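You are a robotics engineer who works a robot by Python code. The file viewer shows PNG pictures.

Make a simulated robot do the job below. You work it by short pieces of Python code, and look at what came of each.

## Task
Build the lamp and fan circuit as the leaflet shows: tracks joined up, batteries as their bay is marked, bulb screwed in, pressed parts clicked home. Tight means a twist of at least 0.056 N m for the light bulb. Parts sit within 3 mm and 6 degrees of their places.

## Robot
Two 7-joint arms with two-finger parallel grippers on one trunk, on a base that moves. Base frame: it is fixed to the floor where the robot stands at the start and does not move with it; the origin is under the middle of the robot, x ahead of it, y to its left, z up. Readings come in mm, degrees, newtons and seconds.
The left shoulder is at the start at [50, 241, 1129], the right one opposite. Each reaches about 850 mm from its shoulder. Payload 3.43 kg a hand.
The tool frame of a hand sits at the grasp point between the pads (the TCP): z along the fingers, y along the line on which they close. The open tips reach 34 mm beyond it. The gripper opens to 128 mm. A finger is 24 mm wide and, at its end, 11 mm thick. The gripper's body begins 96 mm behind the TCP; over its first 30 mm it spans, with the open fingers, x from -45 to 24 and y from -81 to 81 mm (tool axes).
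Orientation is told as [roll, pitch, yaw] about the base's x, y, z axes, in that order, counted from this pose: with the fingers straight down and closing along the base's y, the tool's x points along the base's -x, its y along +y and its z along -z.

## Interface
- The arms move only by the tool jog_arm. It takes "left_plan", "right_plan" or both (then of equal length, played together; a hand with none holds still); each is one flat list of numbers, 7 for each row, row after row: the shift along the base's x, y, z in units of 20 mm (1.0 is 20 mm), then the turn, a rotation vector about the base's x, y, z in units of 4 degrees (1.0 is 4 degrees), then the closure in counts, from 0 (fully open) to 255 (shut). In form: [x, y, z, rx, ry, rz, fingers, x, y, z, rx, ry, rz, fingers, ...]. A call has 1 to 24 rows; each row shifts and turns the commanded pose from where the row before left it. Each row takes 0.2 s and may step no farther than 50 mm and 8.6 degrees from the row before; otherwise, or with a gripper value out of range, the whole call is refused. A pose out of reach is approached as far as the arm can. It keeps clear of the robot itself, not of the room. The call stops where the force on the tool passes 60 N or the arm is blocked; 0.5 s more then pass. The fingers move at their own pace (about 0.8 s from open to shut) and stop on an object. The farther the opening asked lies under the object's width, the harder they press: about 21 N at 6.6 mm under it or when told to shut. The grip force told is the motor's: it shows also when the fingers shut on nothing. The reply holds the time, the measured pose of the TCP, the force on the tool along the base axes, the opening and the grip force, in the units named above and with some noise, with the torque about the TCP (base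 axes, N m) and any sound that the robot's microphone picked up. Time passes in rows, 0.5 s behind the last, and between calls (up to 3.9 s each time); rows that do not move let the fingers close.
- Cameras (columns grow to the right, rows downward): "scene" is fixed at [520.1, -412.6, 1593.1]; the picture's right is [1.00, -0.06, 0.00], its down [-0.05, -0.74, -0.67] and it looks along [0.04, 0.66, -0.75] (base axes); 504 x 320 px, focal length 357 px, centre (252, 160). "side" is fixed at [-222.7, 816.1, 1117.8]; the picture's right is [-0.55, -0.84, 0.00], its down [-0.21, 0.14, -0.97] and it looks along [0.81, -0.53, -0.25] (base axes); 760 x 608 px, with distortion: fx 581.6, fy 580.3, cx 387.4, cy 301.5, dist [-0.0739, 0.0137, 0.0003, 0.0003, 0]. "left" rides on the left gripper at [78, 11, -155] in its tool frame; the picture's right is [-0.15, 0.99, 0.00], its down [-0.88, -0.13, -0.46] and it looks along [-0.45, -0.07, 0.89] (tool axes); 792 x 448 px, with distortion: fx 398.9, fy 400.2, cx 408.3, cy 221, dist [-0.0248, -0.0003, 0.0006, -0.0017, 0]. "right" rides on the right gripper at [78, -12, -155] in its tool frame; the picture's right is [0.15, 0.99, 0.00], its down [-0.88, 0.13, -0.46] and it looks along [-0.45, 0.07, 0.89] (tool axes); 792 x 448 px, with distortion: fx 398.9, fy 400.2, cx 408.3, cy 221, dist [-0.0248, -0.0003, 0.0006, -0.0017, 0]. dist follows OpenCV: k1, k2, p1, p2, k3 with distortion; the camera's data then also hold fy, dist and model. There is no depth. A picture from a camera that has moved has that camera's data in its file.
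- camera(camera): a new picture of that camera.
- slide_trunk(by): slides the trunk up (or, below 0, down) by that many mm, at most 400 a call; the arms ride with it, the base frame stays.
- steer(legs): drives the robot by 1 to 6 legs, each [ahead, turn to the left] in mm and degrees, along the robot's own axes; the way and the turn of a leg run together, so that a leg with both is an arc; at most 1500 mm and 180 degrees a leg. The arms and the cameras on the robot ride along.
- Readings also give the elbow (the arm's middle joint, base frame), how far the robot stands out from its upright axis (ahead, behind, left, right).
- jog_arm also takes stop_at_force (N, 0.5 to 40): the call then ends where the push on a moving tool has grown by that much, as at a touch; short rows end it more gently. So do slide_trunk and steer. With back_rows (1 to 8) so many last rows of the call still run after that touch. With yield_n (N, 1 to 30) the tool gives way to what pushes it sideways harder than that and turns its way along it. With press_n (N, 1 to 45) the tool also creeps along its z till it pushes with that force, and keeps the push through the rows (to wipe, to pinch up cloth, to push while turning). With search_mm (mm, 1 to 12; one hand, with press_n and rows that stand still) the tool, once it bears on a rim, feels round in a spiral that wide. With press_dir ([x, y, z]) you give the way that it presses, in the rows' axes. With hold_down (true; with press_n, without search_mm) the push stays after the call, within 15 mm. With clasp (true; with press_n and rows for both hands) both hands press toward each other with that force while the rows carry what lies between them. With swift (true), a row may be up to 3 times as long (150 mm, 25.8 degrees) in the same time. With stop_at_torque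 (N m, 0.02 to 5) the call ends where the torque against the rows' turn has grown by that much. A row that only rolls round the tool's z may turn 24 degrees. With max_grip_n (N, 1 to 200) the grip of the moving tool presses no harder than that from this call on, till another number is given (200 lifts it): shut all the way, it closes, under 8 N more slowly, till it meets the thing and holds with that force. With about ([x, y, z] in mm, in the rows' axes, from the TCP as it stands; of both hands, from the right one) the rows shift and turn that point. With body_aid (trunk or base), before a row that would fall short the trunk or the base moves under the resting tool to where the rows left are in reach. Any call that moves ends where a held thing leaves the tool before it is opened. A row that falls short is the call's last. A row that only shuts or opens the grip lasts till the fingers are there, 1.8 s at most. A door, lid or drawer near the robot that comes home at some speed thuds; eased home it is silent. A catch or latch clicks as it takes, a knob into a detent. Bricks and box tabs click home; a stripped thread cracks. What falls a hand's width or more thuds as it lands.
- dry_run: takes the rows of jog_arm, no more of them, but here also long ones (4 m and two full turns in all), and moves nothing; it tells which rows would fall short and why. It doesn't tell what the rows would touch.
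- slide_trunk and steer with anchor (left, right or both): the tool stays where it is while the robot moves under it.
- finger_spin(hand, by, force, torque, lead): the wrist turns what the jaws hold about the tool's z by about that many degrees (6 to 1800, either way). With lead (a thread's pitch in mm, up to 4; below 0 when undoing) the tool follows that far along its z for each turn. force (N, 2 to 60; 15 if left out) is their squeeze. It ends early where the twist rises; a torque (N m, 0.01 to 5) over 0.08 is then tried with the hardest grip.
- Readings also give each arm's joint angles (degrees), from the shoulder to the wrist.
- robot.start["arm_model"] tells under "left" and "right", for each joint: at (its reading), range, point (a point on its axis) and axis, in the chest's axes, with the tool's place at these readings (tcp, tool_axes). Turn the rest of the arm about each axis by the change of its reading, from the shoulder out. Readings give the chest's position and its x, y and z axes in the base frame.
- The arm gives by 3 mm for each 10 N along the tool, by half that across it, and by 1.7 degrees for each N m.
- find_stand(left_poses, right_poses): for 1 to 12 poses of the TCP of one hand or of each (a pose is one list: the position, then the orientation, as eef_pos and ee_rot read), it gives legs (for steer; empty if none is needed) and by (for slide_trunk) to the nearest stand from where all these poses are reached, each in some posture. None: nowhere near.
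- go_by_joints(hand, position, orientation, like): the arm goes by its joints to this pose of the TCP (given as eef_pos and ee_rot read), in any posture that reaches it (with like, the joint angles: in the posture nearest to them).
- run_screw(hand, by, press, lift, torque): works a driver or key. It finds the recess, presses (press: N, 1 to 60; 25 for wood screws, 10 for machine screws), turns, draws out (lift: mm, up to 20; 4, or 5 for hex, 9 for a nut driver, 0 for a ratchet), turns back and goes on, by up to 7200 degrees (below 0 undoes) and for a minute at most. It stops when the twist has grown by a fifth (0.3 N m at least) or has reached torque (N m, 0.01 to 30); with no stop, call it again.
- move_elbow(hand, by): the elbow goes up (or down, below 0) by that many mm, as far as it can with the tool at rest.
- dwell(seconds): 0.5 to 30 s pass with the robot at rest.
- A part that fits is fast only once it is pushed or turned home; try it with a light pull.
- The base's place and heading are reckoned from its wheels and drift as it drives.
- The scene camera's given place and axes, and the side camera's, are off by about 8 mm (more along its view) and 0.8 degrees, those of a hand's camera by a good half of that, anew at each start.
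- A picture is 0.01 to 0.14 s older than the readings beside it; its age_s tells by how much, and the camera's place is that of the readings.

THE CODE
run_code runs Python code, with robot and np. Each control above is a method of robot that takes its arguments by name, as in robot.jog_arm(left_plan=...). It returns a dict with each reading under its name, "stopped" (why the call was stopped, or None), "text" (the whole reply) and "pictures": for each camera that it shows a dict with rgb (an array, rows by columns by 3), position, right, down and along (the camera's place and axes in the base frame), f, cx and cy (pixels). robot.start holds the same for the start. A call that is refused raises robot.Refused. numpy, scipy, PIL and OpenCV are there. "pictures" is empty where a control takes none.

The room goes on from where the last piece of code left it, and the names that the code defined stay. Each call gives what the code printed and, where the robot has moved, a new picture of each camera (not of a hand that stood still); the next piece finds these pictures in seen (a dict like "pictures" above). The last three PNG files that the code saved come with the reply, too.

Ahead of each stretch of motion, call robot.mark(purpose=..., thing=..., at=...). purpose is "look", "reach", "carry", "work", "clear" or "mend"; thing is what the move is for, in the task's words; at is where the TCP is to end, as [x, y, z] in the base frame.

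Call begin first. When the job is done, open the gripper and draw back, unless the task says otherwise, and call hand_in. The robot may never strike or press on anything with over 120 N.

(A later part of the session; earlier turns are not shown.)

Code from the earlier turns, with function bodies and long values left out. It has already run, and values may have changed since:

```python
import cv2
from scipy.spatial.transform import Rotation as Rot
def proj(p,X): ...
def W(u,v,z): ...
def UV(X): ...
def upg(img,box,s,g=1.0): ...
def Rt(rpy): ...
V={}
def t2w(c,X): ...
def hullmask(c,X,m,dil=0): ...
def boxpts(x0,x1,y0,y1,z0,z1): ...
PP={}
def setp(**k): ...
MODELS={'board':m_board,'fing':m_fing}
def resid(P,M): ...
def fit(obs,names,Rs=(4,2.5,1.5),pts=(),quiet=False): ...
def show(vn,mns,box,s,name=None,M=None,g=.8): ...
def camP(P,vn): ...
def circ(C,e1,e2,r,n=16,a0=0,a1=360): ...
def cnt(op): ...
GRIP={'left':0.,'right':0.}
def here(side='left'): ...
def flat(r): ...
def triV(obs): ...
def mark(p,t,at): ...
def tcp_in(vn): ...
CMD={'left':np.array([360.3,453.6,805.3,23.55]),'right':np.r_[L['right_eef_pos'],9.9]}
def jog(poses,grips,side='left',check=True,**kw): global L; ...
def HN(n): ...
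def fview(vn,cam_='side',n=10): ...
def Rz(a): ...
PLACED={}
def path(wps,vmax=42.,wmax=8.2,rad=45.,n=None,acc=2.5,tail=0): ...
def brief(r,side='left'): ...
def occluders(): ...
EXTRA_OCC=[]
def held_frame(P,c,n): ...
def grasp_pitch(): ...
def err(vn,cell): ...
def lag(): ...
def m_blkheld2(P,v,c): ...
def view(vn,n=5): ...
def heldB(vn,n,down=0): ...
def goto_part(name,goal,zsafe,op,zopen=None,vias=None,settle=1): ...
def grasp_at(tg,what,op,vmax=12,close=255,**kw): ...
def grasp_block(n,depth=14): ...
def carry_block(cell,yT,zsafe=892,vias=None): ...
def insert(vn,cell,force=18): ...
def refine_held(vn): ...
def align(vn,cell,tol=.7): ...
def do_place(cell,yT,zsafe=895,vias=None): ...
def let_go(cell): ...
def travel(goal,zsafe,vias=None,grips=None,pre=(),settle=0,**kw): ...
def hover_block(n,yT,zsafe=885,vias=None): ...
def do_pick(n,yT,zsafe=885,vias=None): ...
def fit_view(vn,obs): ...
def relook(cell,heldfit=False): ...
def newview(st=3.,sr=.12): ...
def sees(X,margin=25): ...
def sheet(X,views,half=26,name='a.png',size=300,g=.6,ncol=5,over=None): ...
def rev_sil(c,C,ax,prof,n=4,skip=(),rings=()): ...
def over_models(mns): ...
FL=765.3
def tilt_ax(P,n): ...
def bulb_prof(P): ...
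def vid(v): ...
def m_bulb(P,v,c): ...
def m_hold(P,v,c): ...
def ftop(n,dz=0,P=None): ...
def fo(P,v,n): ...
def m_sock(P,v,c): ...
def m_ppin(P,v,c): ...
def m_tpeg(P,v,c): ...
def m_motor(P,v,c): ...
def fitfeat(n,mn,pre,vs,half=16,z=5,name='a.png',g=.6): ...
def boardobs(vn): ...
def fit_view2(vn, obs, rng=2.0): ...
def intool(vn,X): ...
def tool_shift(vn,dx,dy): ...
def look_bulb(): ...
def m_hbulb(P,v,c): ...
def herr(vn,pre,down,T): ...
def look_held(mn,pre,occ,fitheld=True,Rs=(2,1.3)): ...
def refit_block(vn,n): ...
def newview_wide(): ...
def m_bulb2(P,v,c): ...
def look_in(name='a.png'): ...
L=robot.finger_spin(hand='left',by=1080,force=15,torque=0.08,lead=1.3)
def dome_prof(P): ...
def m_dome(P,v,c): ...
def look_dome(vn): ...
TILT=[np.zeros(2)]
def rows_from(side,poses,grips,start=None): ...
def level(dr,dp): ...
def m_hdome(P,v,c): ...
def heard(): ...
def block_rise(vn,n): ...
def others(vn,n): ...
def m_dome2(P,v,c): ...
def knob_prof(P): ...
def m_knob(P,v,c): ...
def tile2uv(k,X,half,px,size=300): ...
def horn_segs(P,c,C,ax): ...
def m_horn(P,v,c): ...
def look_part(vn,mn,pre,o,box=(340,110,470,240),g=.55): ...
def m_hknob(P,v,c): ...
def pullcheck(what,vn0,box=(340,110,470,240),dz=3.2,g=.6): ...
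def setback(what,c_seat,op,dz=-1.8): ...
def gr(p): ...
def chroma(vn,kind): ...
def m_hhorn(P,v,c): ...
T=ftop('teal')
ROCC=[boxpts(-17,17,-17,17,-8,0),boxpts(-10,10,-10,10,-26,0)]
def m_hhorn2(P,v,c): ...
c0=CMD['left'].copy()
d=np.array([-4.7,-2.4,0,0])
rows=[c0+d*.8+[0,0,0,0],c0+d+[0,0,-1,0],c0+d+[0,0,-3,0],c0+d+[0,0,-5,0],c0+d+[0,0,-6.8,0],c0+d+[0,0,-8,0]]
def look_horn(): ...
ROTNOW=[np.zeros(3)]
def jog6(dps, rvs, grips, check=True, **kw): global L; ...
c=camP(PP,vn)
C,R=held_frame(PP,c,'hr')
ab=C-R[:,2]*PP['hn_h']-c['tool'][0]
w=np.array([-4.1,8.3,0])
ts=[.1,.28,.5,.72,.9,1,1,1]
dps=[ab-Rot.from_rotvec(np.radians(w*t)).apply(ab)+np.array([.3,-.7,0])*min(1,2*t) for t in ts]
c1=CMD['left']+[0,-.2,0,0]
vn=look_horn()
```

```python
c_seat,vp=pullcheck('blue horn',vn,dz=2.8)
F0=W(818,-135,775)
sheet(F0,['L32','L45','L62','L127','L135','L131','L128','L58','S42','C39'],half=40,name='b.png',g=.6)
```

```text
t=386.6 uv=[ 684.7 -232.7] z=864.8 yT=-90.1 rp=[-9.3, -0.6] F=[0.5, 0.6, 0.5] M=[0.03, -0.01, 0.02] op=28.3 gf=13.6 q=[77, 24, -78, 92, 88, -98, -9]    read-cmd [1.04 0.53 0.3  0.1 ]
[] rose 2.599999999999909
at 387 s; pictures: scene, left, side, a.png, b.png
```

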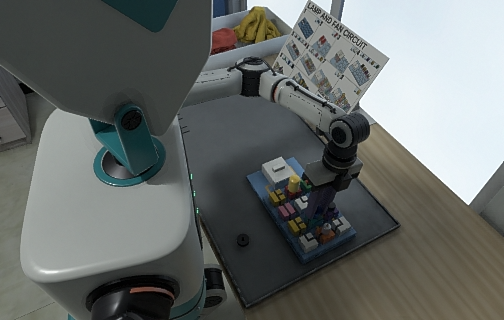

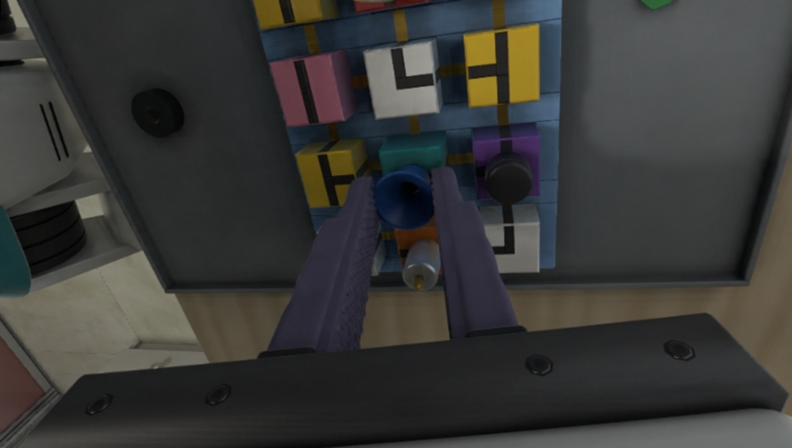

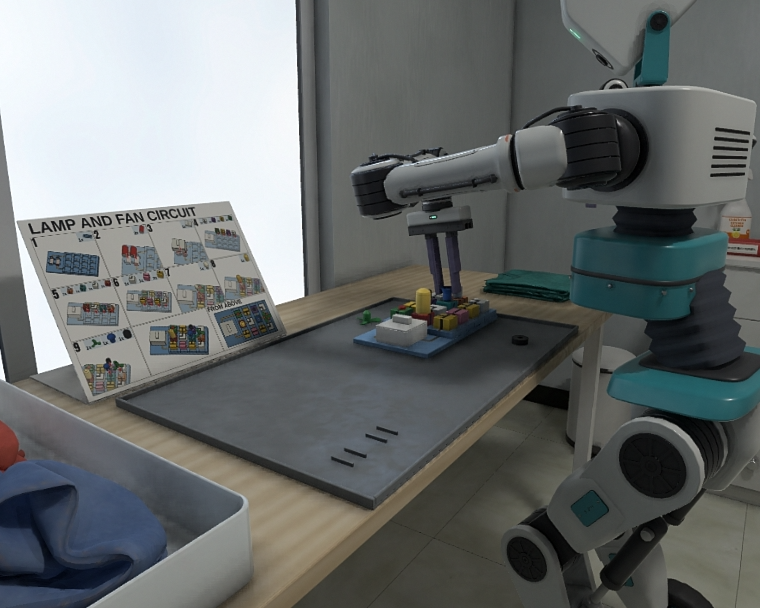

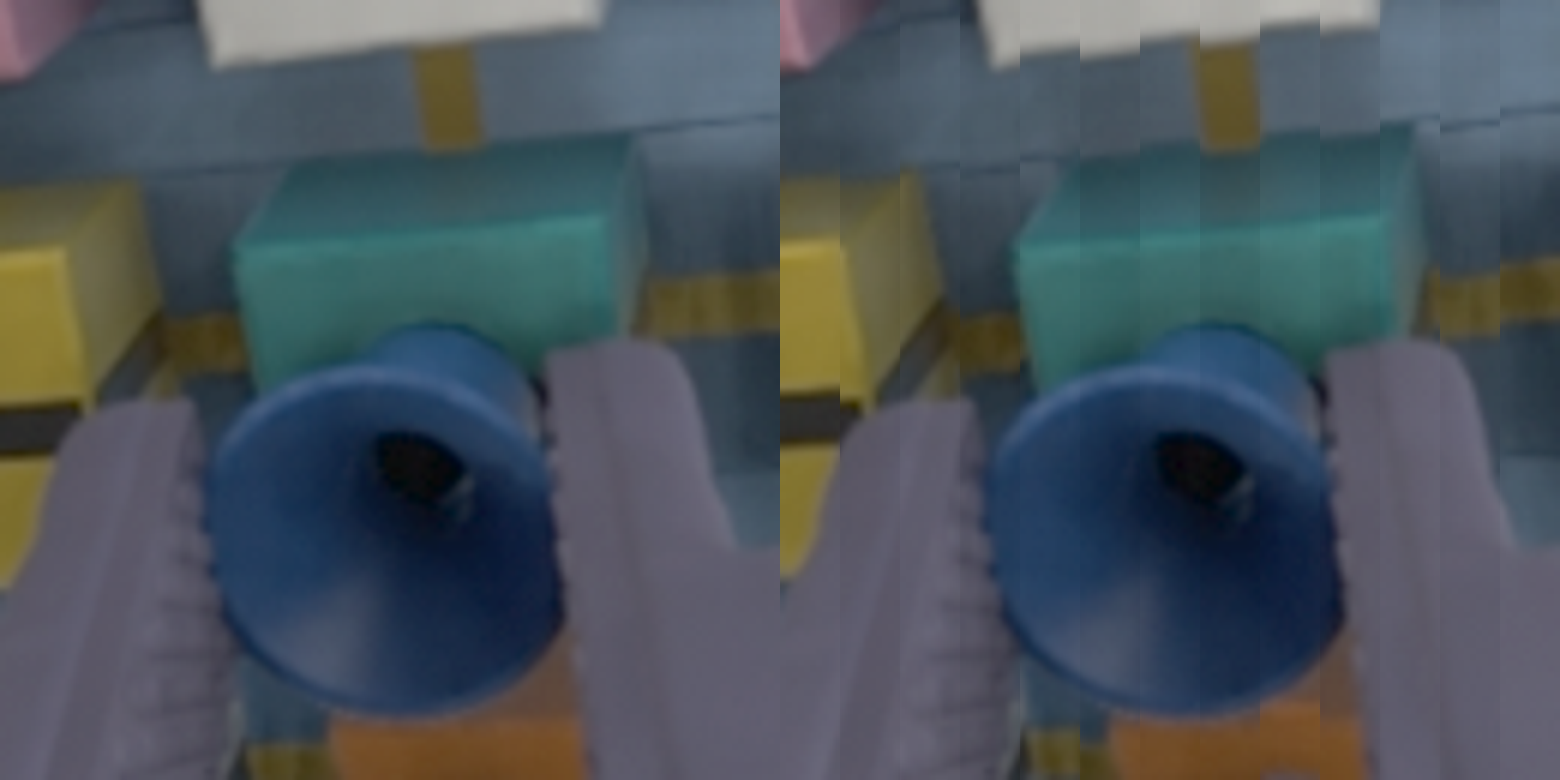

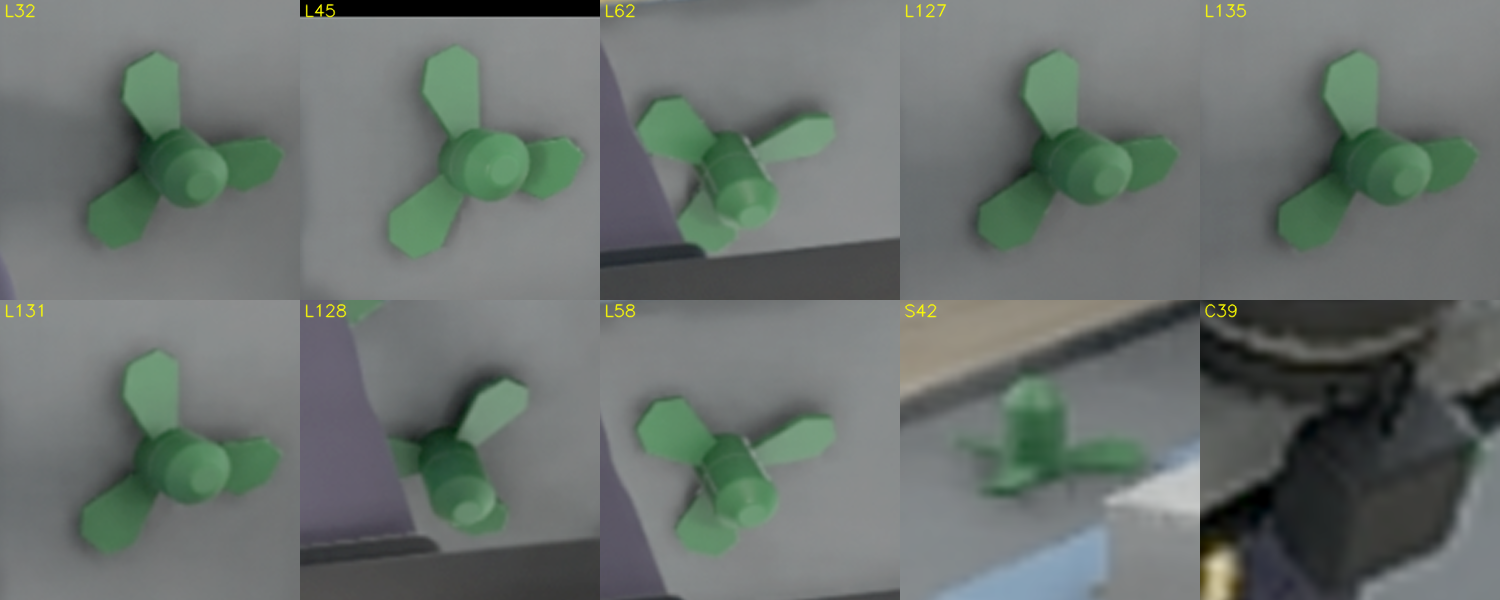

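```python
def hub_prof(P): return [(P['fa_R'],0),(P['fa_R'],P['fa_h1']),(P['fa_r2'],P['fa_h2']),(P['fa_rt'],P['fa_h'])]
def fan_segs(P,c,C,R,rings=True):
    ax=R[:,2]; S1=rev_sil(c,C,ax,hub_prof(P),n=8); out=[S1]
    if rings: out.append(circ(C+ax*P['fa_h'],R[:,0],R[:,1],P['fa_rt'],10))
    pol=np.array([[9.5,P['fa_w0']],[P['fa_b1'],P['fa_w1']],[P['fa_b2'],P['fa_w2']],[P['fa_b3'],0]]); pol=np.vstack([pol,(pol*[1,-1])[2::-1]])
    pt=np.radians(P['fa_p']); loc=np.stack([pol[:,0],pol[:,1]*np.cos(pt),P['fa_bz']+pol[:,1]*np.sin(pt)],1)
    for k in range(3):
        X=loc@Rz(120*k).T@R.T+C; S_=np.array([[a+(b-a)*t,a+(b-a)*(t+1/3)] for a,b in zip(X[:-1],X[1:]) for t in(0,1/3,2/3)])
        # hide what the hub covers
        m=S_.mean(1); hid=np.zeros(len(m),bool)
        for z in np.linspace(P['fa_bz'],P['fa_h2'],8):
            Z=C+ax*z; d=m-c['position']; t=((Z-c['position'])@ax)/(d@ax); hid|=np.linalg.norm(c['position']+d*t[:,None]-Z,axis=1)<P['fa_R']+1
        S_[hid,1]=S_[hid,0]+1e-4; out.append(S_)
    return np.vstack(out)
def m_fan(P,v,c):
    k=vid(v); return fan_segs(P,c,np.array([P['fa_x']+P.get('g'+k+'x',0),P['fa_y']+P.get('g'+k+'y',0),P['fa_z']]),Rz(P['fa_a']))
m_fan.trim=.1; MODELS['fan']=m_fan
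top=triV([('L127',tile2uv('L127',F0,40,(1109,181))),('L62',tile2uv('L62',F0,40,(756,214))),('L128',tile2uv('L128',F0,40,(467,513))),('L45',tile2uv('L45',F0,40,(503,170)))]); print(top); top=top[0]
tip=triV([('L127',tile2uv('L127',F0,40,(1060,50))),('L62',tile2uv('L62',F0,40,(835,126))),('L128',tile2uv('L128',F0,40,(527,386)))]); print(tip); tip=tip[0]
a0=np.degrees(np.arctan2(*(tip-top)[[1,0]])); print(a0,np.linalg.norm((tip-top)[:2]))
setp(fa_x=(top[0],2),fa_y=(top[1],2),fa_z=(FL,.4),fa_a=(a0,4),fa_R=(8.3,1),fa_h1=(19,3),fa_r2=(7,1),fa_h2=(22,3),fa_rt=(4,1),fa_h=(top[2]-FL,2),fa_w0=(3.5,1),fa_b1=(21,3),fa_w1=(7.7,1.5),fa_b2=(29,2),fa_w2=(6,1.5),fa_b3=(32,2),fa_p=(0,20),fa_bz=(4,2))
vs=['L32','L45','L62','L127','L135','L131','L128','L58']
for k in vs: V[k]['occ']=[]; setp(**{'g'+k+'x':(0,1),'g'+k+'y':(0,1)})
offs=['g'+k+s for k in vs for s in 'xy']; obs=[(k,'fan') for k in vs]
M=fit(obs,['fa_x','fa_y','fa_a','fa_p']+offs,Rs=(4,3),quiet=True)
M=fit(obs,[k for k in PP if k.startswith('fa_')]+offs,Rs=(3,2,1.5,1.3))
Fn=np.array([PP['fa_x'],PP['fa_y'],775]); print(UV(Fn)); sheet(Fn,vs,half=36,name='a.png',g=.6,over=over_models(['fan']),ncol=4,size=380)
```

```text
(array([813.15, 198.74, 791.73]), [np.float64(0.8), np.float64(0.5), np.float64(1.1), np.float64(1.0)])
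(array([796.46, 223.7 , 768.41]), [np.float64(2.8), np.float64(1.9), np.float64(0.5)])
123.76672860848042 30.027339990537705
fa_x=813.75(0.41) fa_y=198.56(0.35) fa_z=765.38(0.37) fa_a=130.35(0.11) fa_R=8.40(0.06) fa_h1=20.84(0.30) fa_r2=7.02(0.86) fa_h2=22.22(1.00) fa_rt=3.79(0.08) fa_h=26.10(0.22) fa_w0=4.62(0.10) fa_b1=23.65(0.18) fa_w1=8.73(0.08) fa_b2=29.55(0.13) fa_w2=4.36(0.19) fa_b3=29.78(0.12) fa_p=14.26(0.61) fa_bz=4.82(0.19) gL32x=0.35(0.36) gL32y=-0.48(0.38) gL45x=0.21(0.36) gL45y=0.27(0.36) gL62x=0.30(0.36) gL62y=0.46(0.42) gL127x=-0.07(0.36) gL127y=-0.18(0.37) gL135x=-0.12(0.36) gL135y=-0.26(0.37) gL131x=0.02(0.36) gL131y=-0.17(0.37) gL128x=-1.15(0.40) gL128y=-0.10(0.38) gL58x=0.60(0.36) gL58y=0.42(0.41)
L32/fan:n114,m0.25 L45/fan:n129,m0.22 L62/fan:n73,m0.17 L127/fan:n117,m0.18 L135/fan:n113,m0.19 L131/fan:n105,m0.14 L128/fan:n43,m0.21 L58/fan:n122,m0.20
[ 825.93 -139.51  775.  ]
at 387 s; pictures: a.png
```

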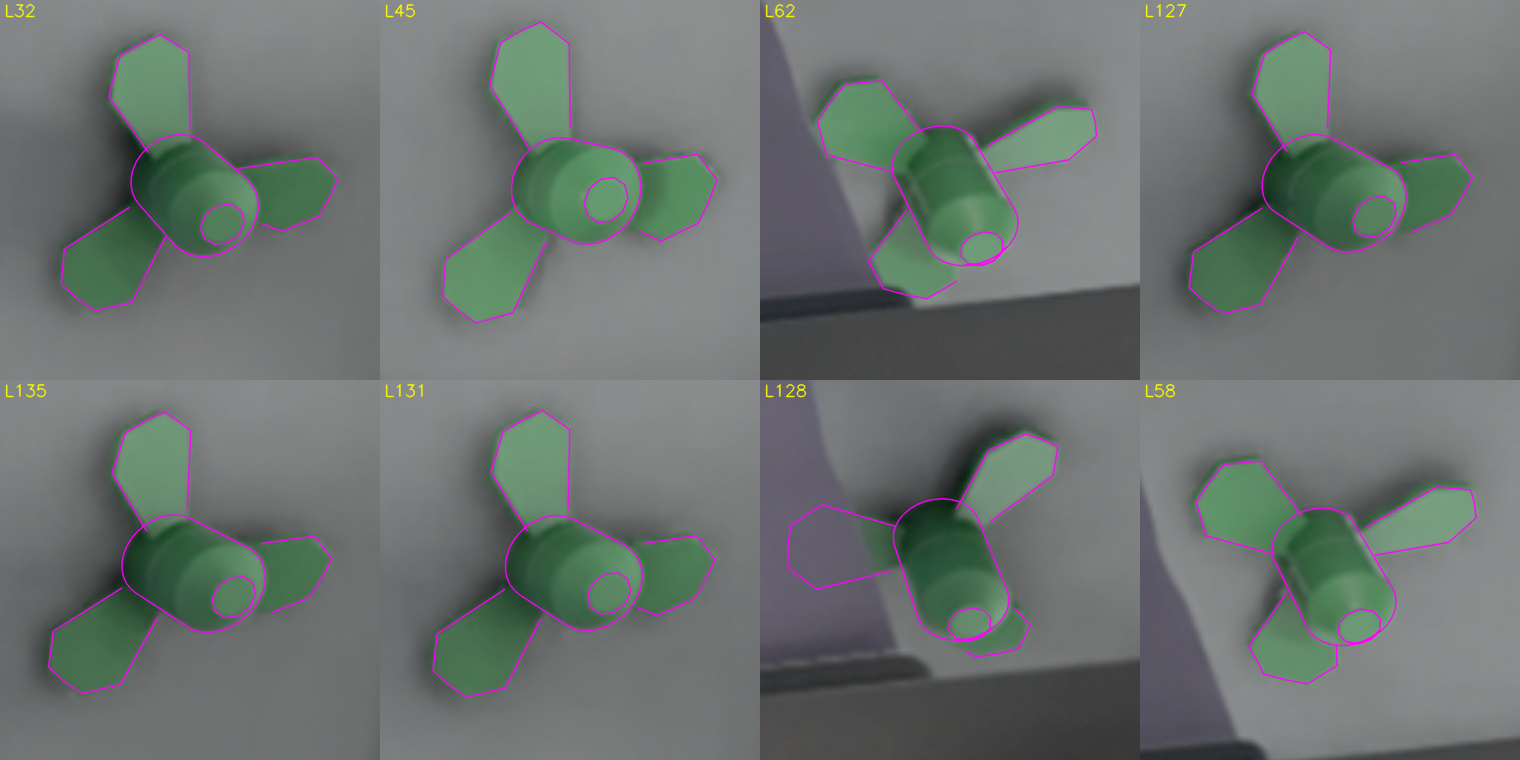

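```python
setback('blue horn',c_seat,42,dz=-1.2)
EXTRA_OCC.append(boxpts(-16,16,-41,-9,22,51))
vn=newview(); upg(V[vn]['rgb'],(340,110,470,240),6,.6).save('b.png')
yaw_place=23.3-90-.1; want=(PP['byaw']-90)%120; dturn=(want-PP['fa_a']+60)%120-60; print('turn',dturn)
goal=np.array([PP['fa_x']-.5,PP['fa_y']-1,833,yaw_place-dturn])
TILT[0]=-ROTNOW[0][:2]
try:
    g0=GRIP['left']; st={'up':False}
    def gr(p):
        st['up']|=p[2]>885
        return cnt(32) if st['up'] else g0
    mark('reach','green fan',goal); travel(goal,(897,880),vias=[],grips=gr,settle=3,vmax=36)
    ROTNOW[0]=np.zeros(3)
finally: TILT[0]=np.zeros(2)
vn=newview(); V[vn]['occ']=occluders(); fit_view2(vn,boardobs(vn)); V[vn]['occ']=[]
X=look_part(vn,'fan','fa','g',box=(325,95,485,235))
```

```text
t=387.9 uv=[ 685.6 -231.8] z=860.8 yT=-90.1 rp=[-9.3, -0.5] F=[0.3, 0.6, 0.3] M=[0.01, -0.01, 0.0] op=42.4 gf=0.0 q=[77, 24, -78, 92, 87, -98, -9]    read-cmd [1.54 1.73 0.3  0.1 ]
[]
turn 42.943628365958745
t=390.8 uv=[ 825.1 -138.7] z=834.7 yT=-132.8 rp=[-0.1, 0.7] F=[0.0, -0.4, 0.5] M=[0.01, 0.0, 0.01] op=32.5 gf=0.1 q=[78, 31, -81, 76, 79, -90, -75]    read-cmd [-0.55  1.44  1.7   0.24]
  view L152 [-3.01  0.19  1.02 -0.02 -0.02 -0.08] n 133 med 0.09
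gL152x=-2.42(0.08) gL152y=-1.11(0.09)
L152/fan:n105,m0.26
L152 in tool [-0.75  1.22 68.63]
at 391 s; pictures: scene, left, side, b.png, a.png
```

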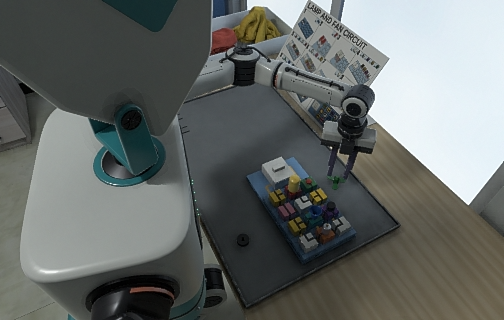

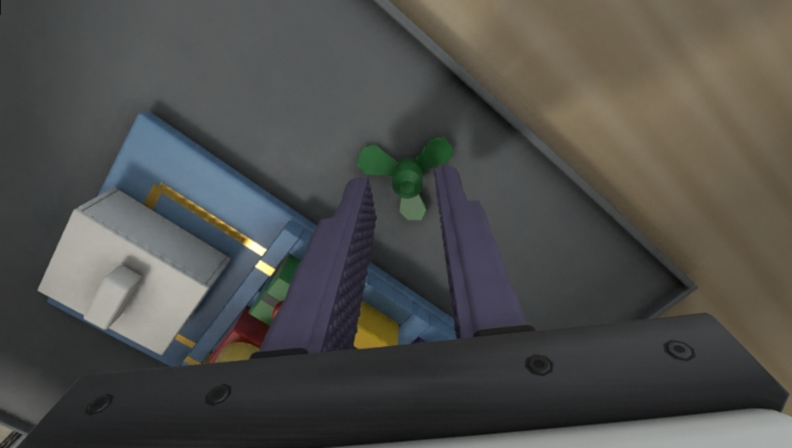

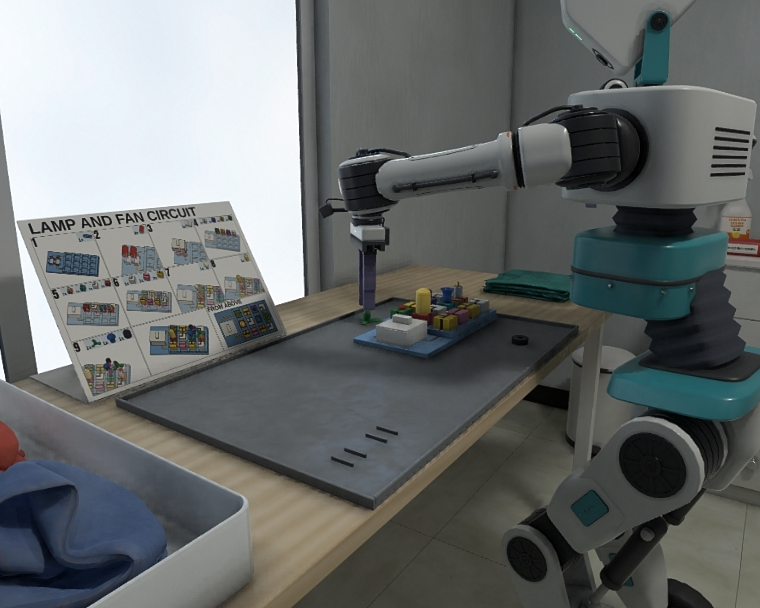

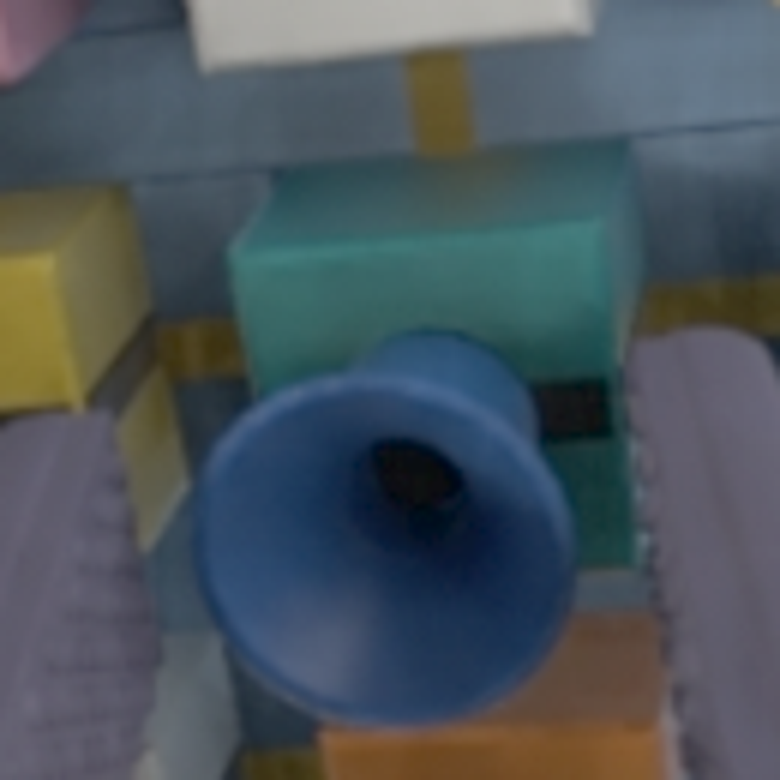

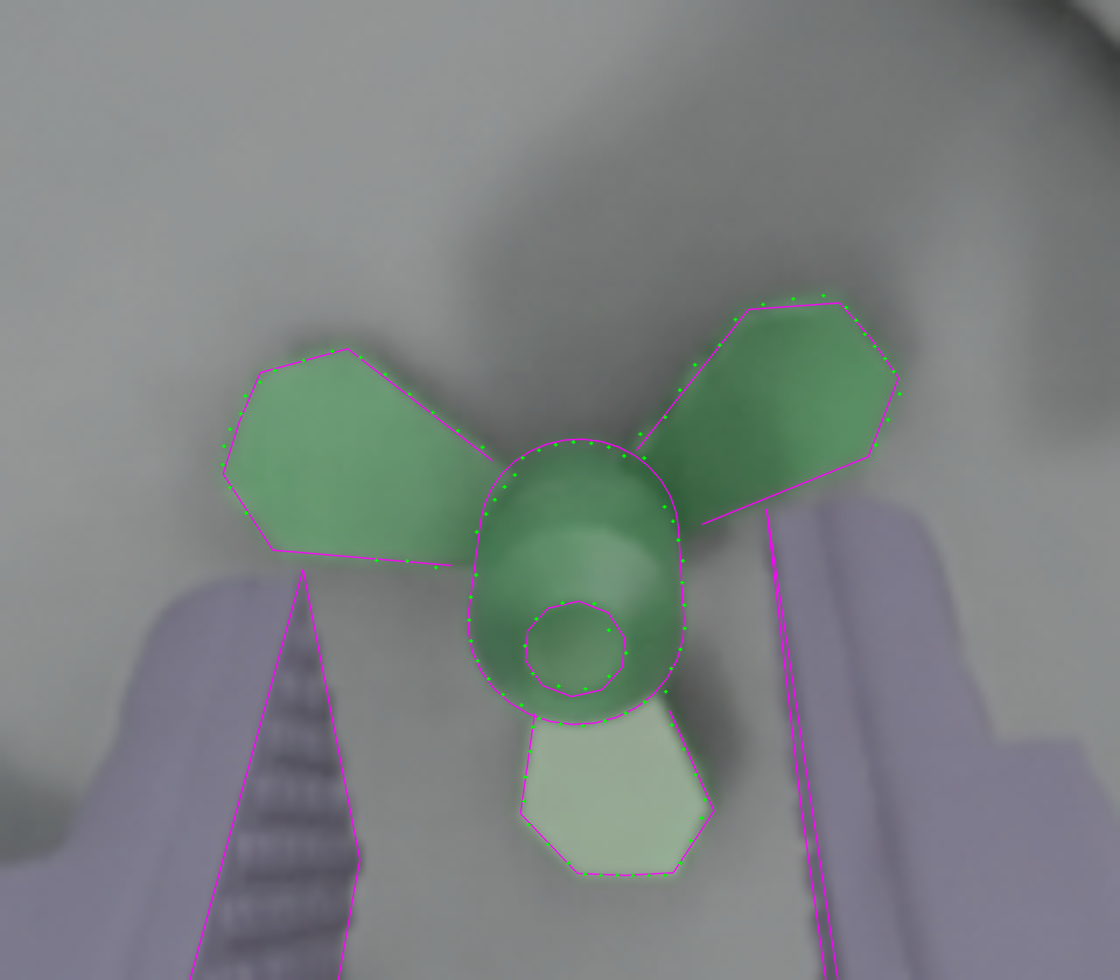

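```python
sh=X[:2]-tcp_in(vn)[:2]; print(sh)
g=CMD['left']+np.r_[sh*.8,0,0]; g[2]=808.4
level(.1,-.6)
mark('reach','green fan',g)
pl=path([CMD['left'],g],vmax=9,acc=2,tail=1)
try: jog(np.vstack([pl,g]),[cnt(32)]*len(pl)+[255],max_grip_n=200)
finally: TILT[0]=np.zeros(2)
vn=newview(1.,.1); V[vn]['occ']=[]; vf=vn
def m_hfan(P,v,c):
    C,R=held_frame(P,c,'hf'); S_=fan_segs(P,c,C,R); m=proj(c,S_.mean(1))
    if 'fmask' not in v:
        k=np.zeros(c['rgb'].shape[:2],np.uint8); op=v['op']
        for sg in(-1,1):
            y=sg*op/2; hullmask(c,t2w(c,boxpts(-12.5,12.5,y,y+sg*12,-12,34.5)),k); hullmask(c,t2w(c,boxpts(-13,13,y,y+sg*17,-96,-3)),k)
        v['fmask']=cv2.dilate(k,np.ones((5,5),np.uint8))
    mi=np.round(m).astype(int); bad=v['fmask'][mi[:,1],mi[:,0]]>0; S_[bad,1]=S_[bad,0]+1e-4
    return S_
m_hfan.trim=.1; MODELS['held_fan']=m_hfan
zz=np.array([here()[2],CMD['left'][2]+1])-FL; print(zz)
setp(hfx=(0,1.5),hfy=(0,.25),hfz=(np.mean(zz),.8),hfrx=(0,.4),hfry=(0,.8),hfrz=(PP['fa_a']-here()[3],3))
M=fit([(vn,'held_fan')],HN('hf'),Rs=(3,2,1.3))
show(vn,['held_fan','fing'],(325,115,485,255),7,'a.png',M,.55);
fview('S43','side'); upg(V['S43']['rgb'],(340,285,400,335),16,.6).save('b.png')
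```

```text
[ 1.09 -0.31]
t=393.1 uv=[ 824.2 -140.6] z=807.1 yT=-132.6 rp=[0.0, 0.1] F=[0.0, 0.5, -0.6] M=[0.0, 0.0, 0.04] op=15.7 gf=21.1 q=[76, 31, -82, 75, 78, -88, -76]    read-cmd [-1.52 -0.42 -1.3   0.44]
[41.8 44.1]
hfx=0.44(0.24) hfy=0.04(0.11) hfz=42.91(0.53) hfrx=-0.02(0.34) hfry=0.11(0.41) hfrz=239.43(0.31)
L153/held_fan:n72,m0.30
at 393 s; pictures: scene, left, side, a.png, b.png
```

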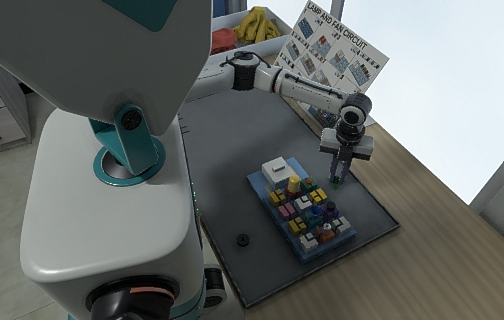

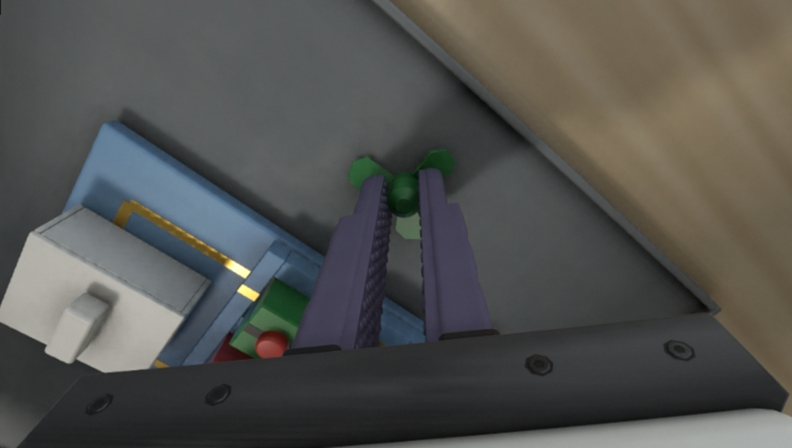

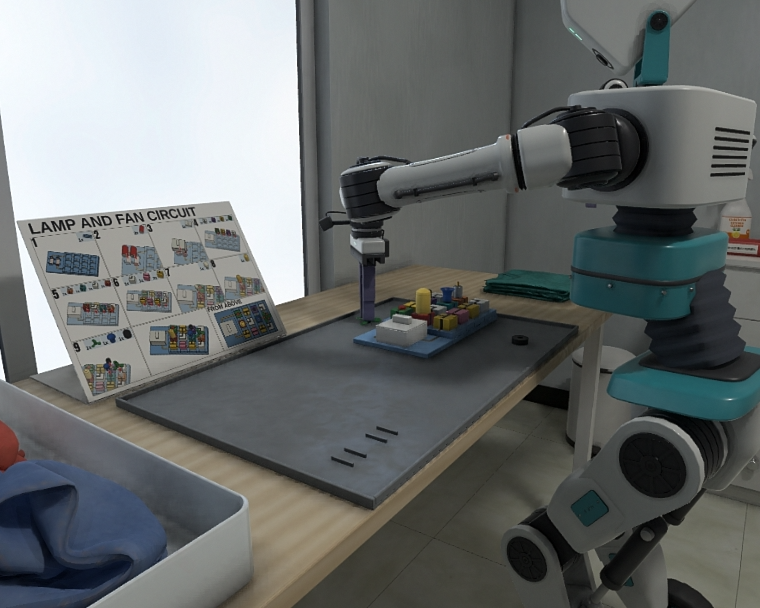

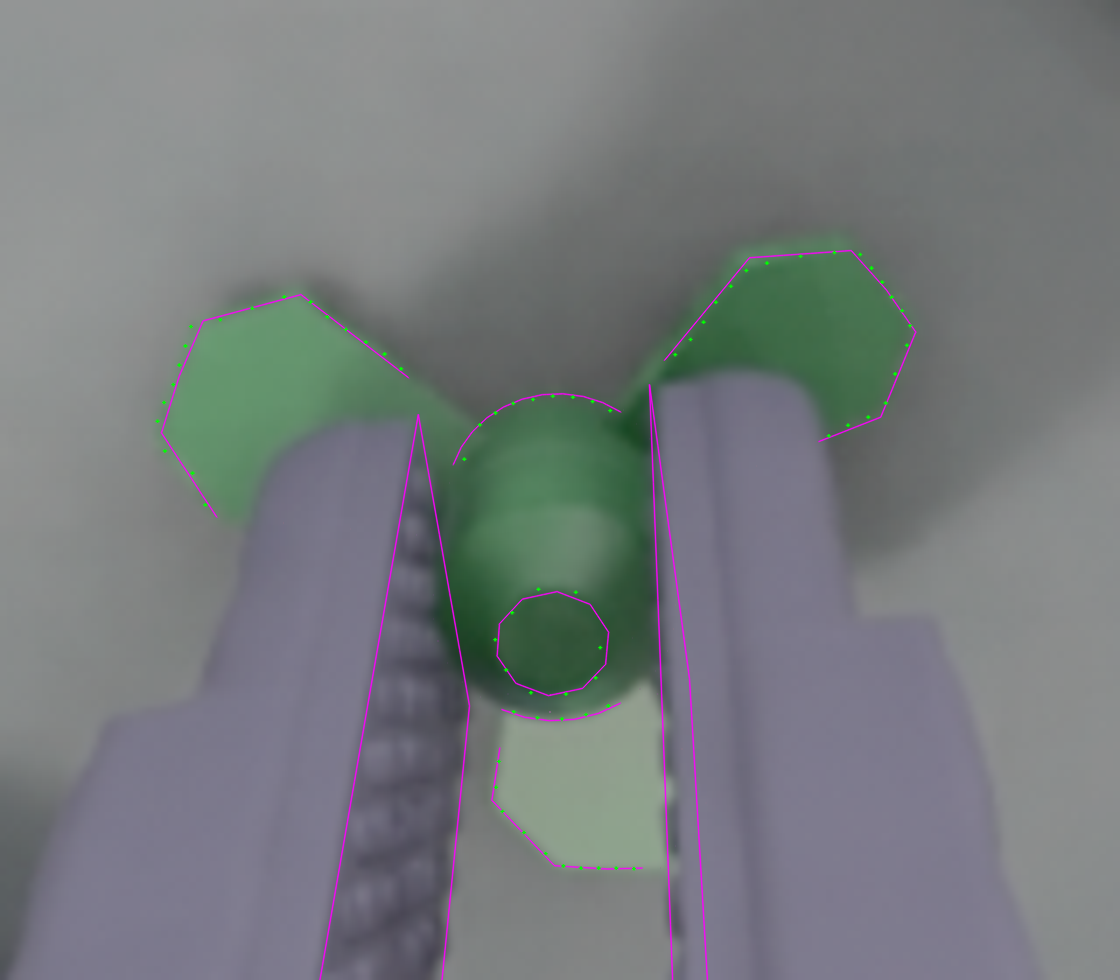

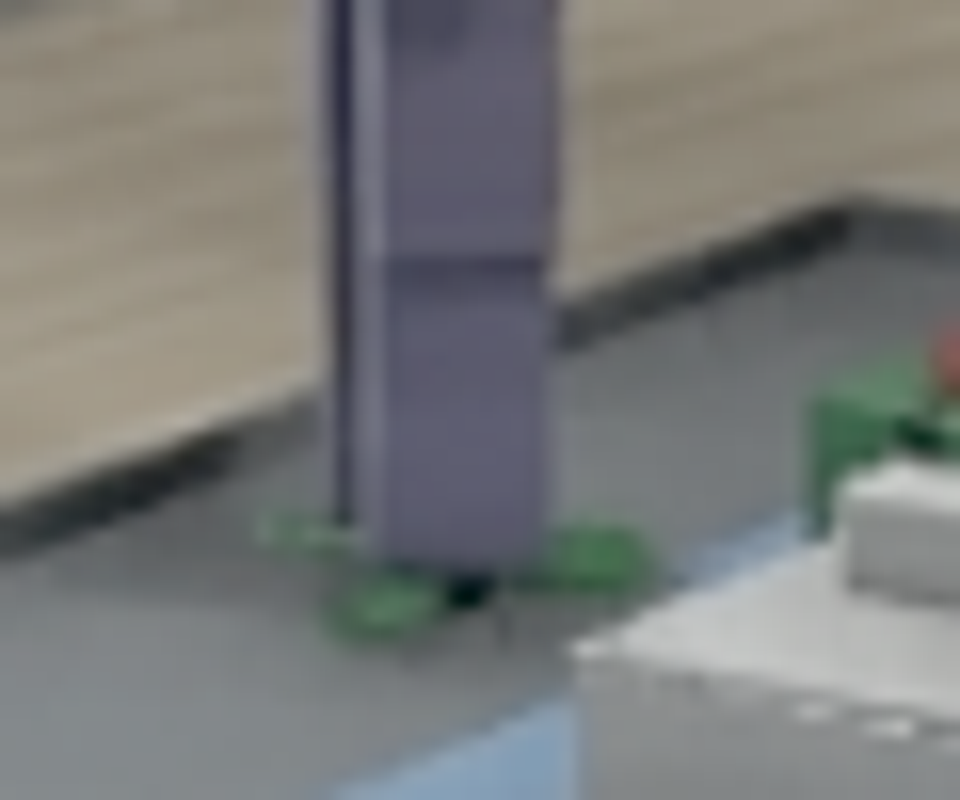

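```python
HP='hf'; T=ftop('orange'); yaw=-66.4
goal=np.r_[T[:2],T[2]+PP['mo_h']+5+PP['hfz'],yaw]; goal[:2]-=(Rt([0,0,yaw])@[PP['hfx'],0,0])[:2]; goal[:2]+=[.2,-1.5]; goal[2]-=.3
mark('carry','green fan',goal); travel(goal,(900,907),vias=[],settle=6,vmax=36)
print(heard())
def focc():
    o=[boxpts(-9,9,-9,9,0,27)]
    for k in range(3): o.append(boxpts(5,31,-9.5,9.5,2,8)@Rz(120*k).T)
    return o
vn=look_held('held_fan','hf',focc()); print(herr(vn,'hf',0,T))
show(vn,['held_fan','p_orange','motor'],(325,105,485,245),7,'b.png',None,.6)
show(vn,['board']+['p_'+k for k in PLACED.values()],(220,0,600,260),4,'a.png',None,.7);
```

```text
t=396.8 uv=[ 682.  -281.3] z=895.6 yT=-89.6 rp=[0.1, -0.2] F=[-0.3, -0.3, -0.5] M=[0.02, -0.01, 0.01] op=15.6 gf=21.2 q=[82, 15, -79, 93, 82, -99, 0]    read-cmd [0.83 0.59 0.73 0.1 ]
[]
  held [  0.9    0.11  42.32   0.01   0.   239.43]
  view L154 [ 0.4   0.99  0.43  0.04  0.26 -0.11] n 513 med 0.27
(array([ 0.45, -0.11, 41.78]), array([0.08, 0.09]))
at 397 s; pictures: scene, left, side, b.png, a.png
```

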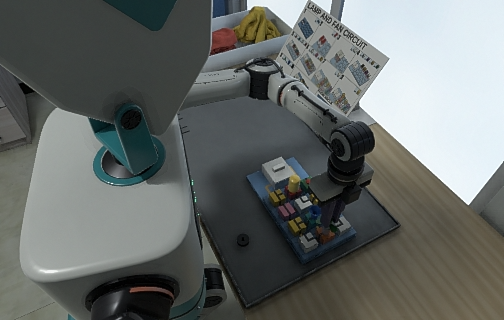

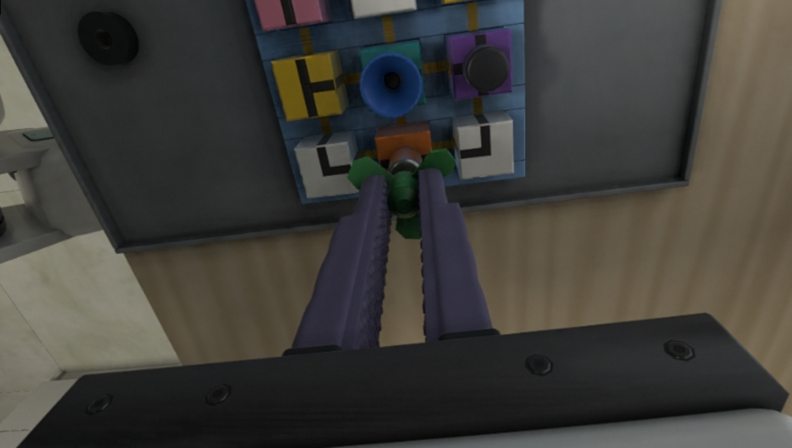

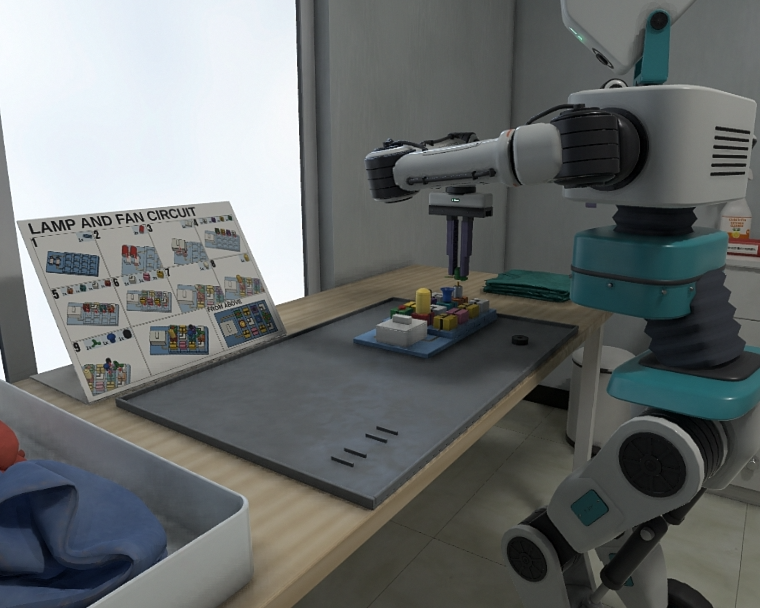

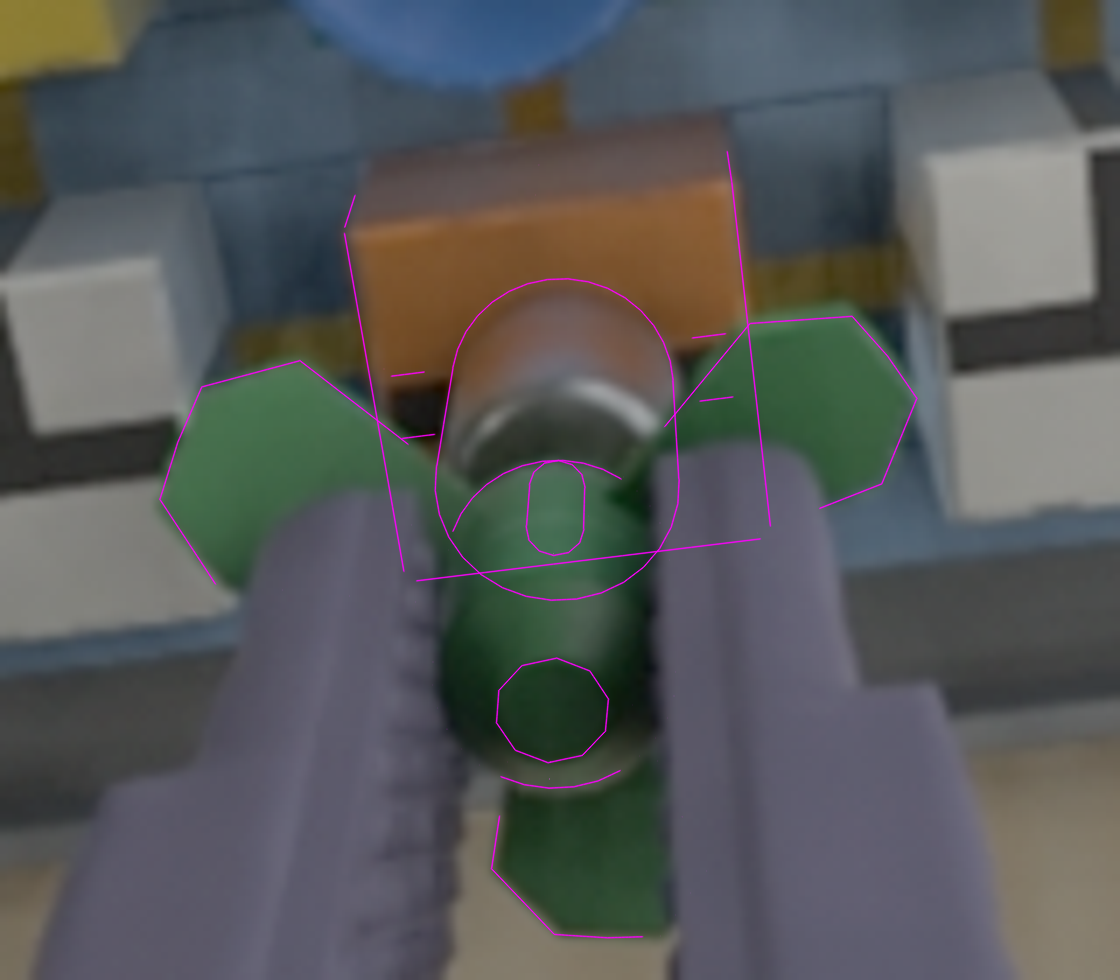

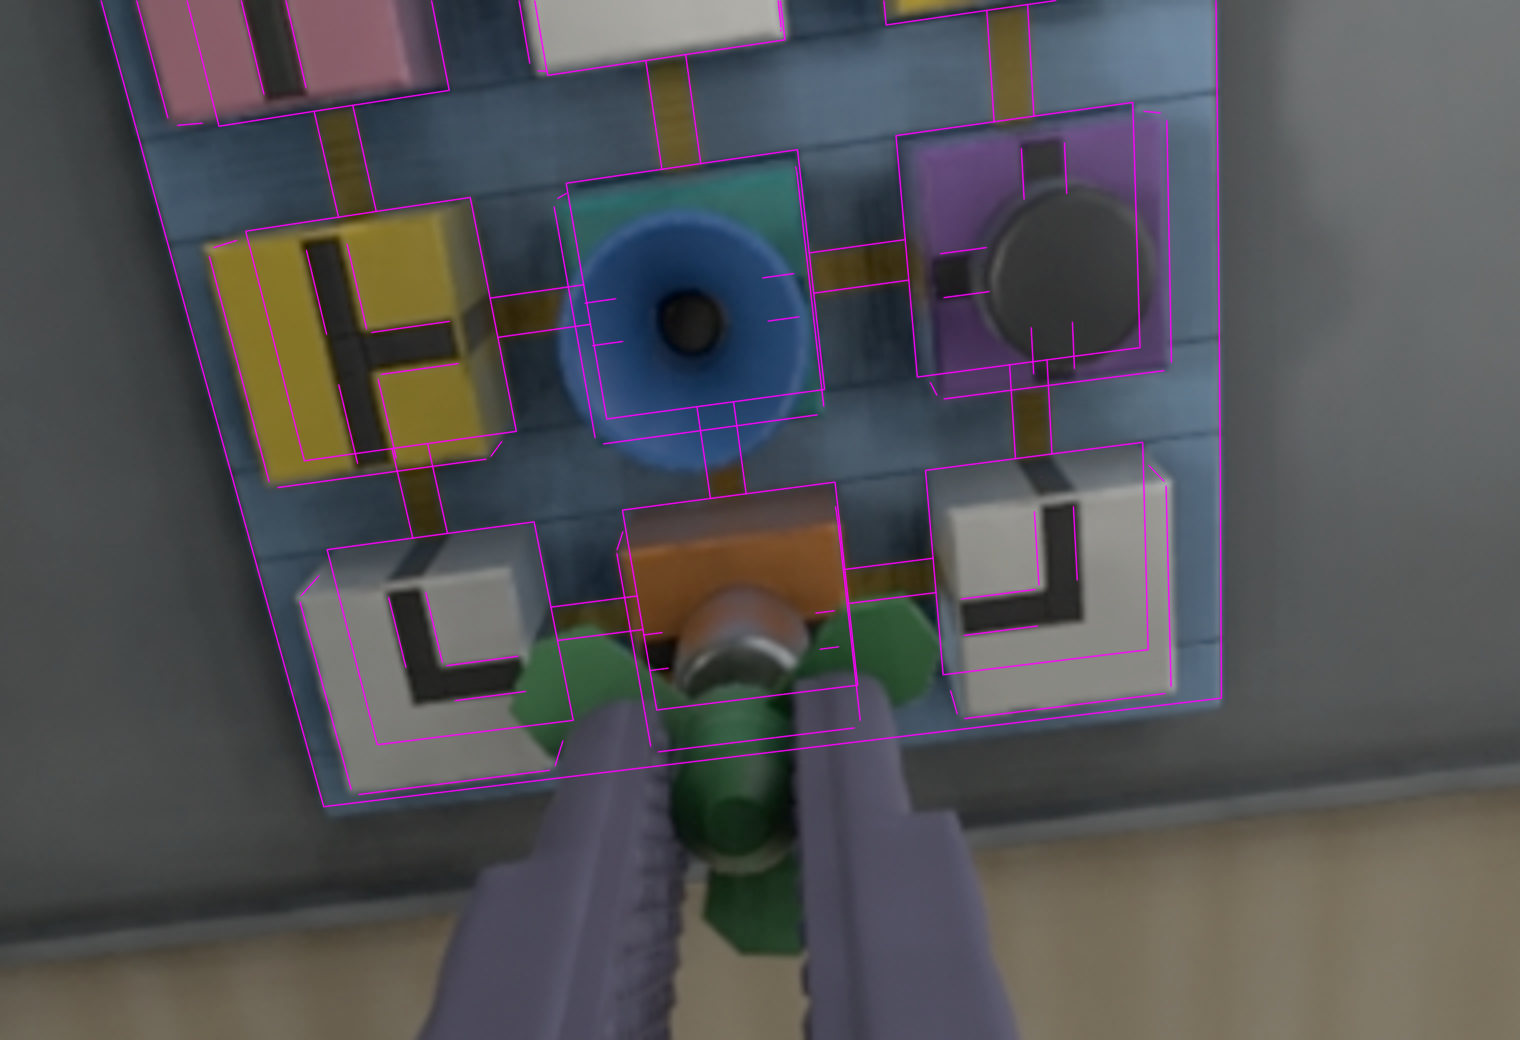

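```python
PP['p_orange_x']+=.25; PP['p_orange_y']-=.5; T=ftop('orange')
c1=CMD['left']+[0,-.1,0,0]
mark('work','green fan (press onto the motor pin)',c1-[0,0,16,0])
jog([c1-[0,0,z,0] for z in np.arange(1.2,23,1.2)],255,stop_at_force=4,check=False); print(heard())
if L['stopped']: CMD['left'][2]=here()[2]-.5
vn=look_held('held_fan','hf',focc()); print(herr(vn,'hf',0,T))
show(vn,['held_fan','p_orange'],(325,105,485,245),7,'b.png',None,.6)
fview('S44','side'); upg(V['S44']['rgb'],(430,262,490,322),15,.6).save('a.png')
```

```text
t=400.5 uv=[ 683.5 -280.5] z=881.1 yT=-89.6 rp=[0.1, -0.2] F=[-0.6, 0.9, 1.2] M=[0.01, 0.0, 0.0] op=15.6 gf=21.1 q=[80, 16, -80, 93, 81, -98, 0] stopped in row 16 (left hand): the force on the tool changed by as much as  ['heard: snap']  read-cmd [1.83 1.99 9.03 0.1 ]
['heard: snap', "stopped in row 16 (left hand): the force on the tool changed by as much as was asked; the commanded pose now lies on the row's line, as far along as the tool got"]
  held [  1.14   0.18  42.16  -0.09  -0.25 239.43]
  view L155 [ 0.31  1.64 -0.14 -0.04  0.26 -0.  ] n 517 med 0.26
(array([-0.1 ,  0.98, 27.11]), array([0.07, 0.44]))
at 401 s; pictures: scene, left, side, b.png, a.png
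```

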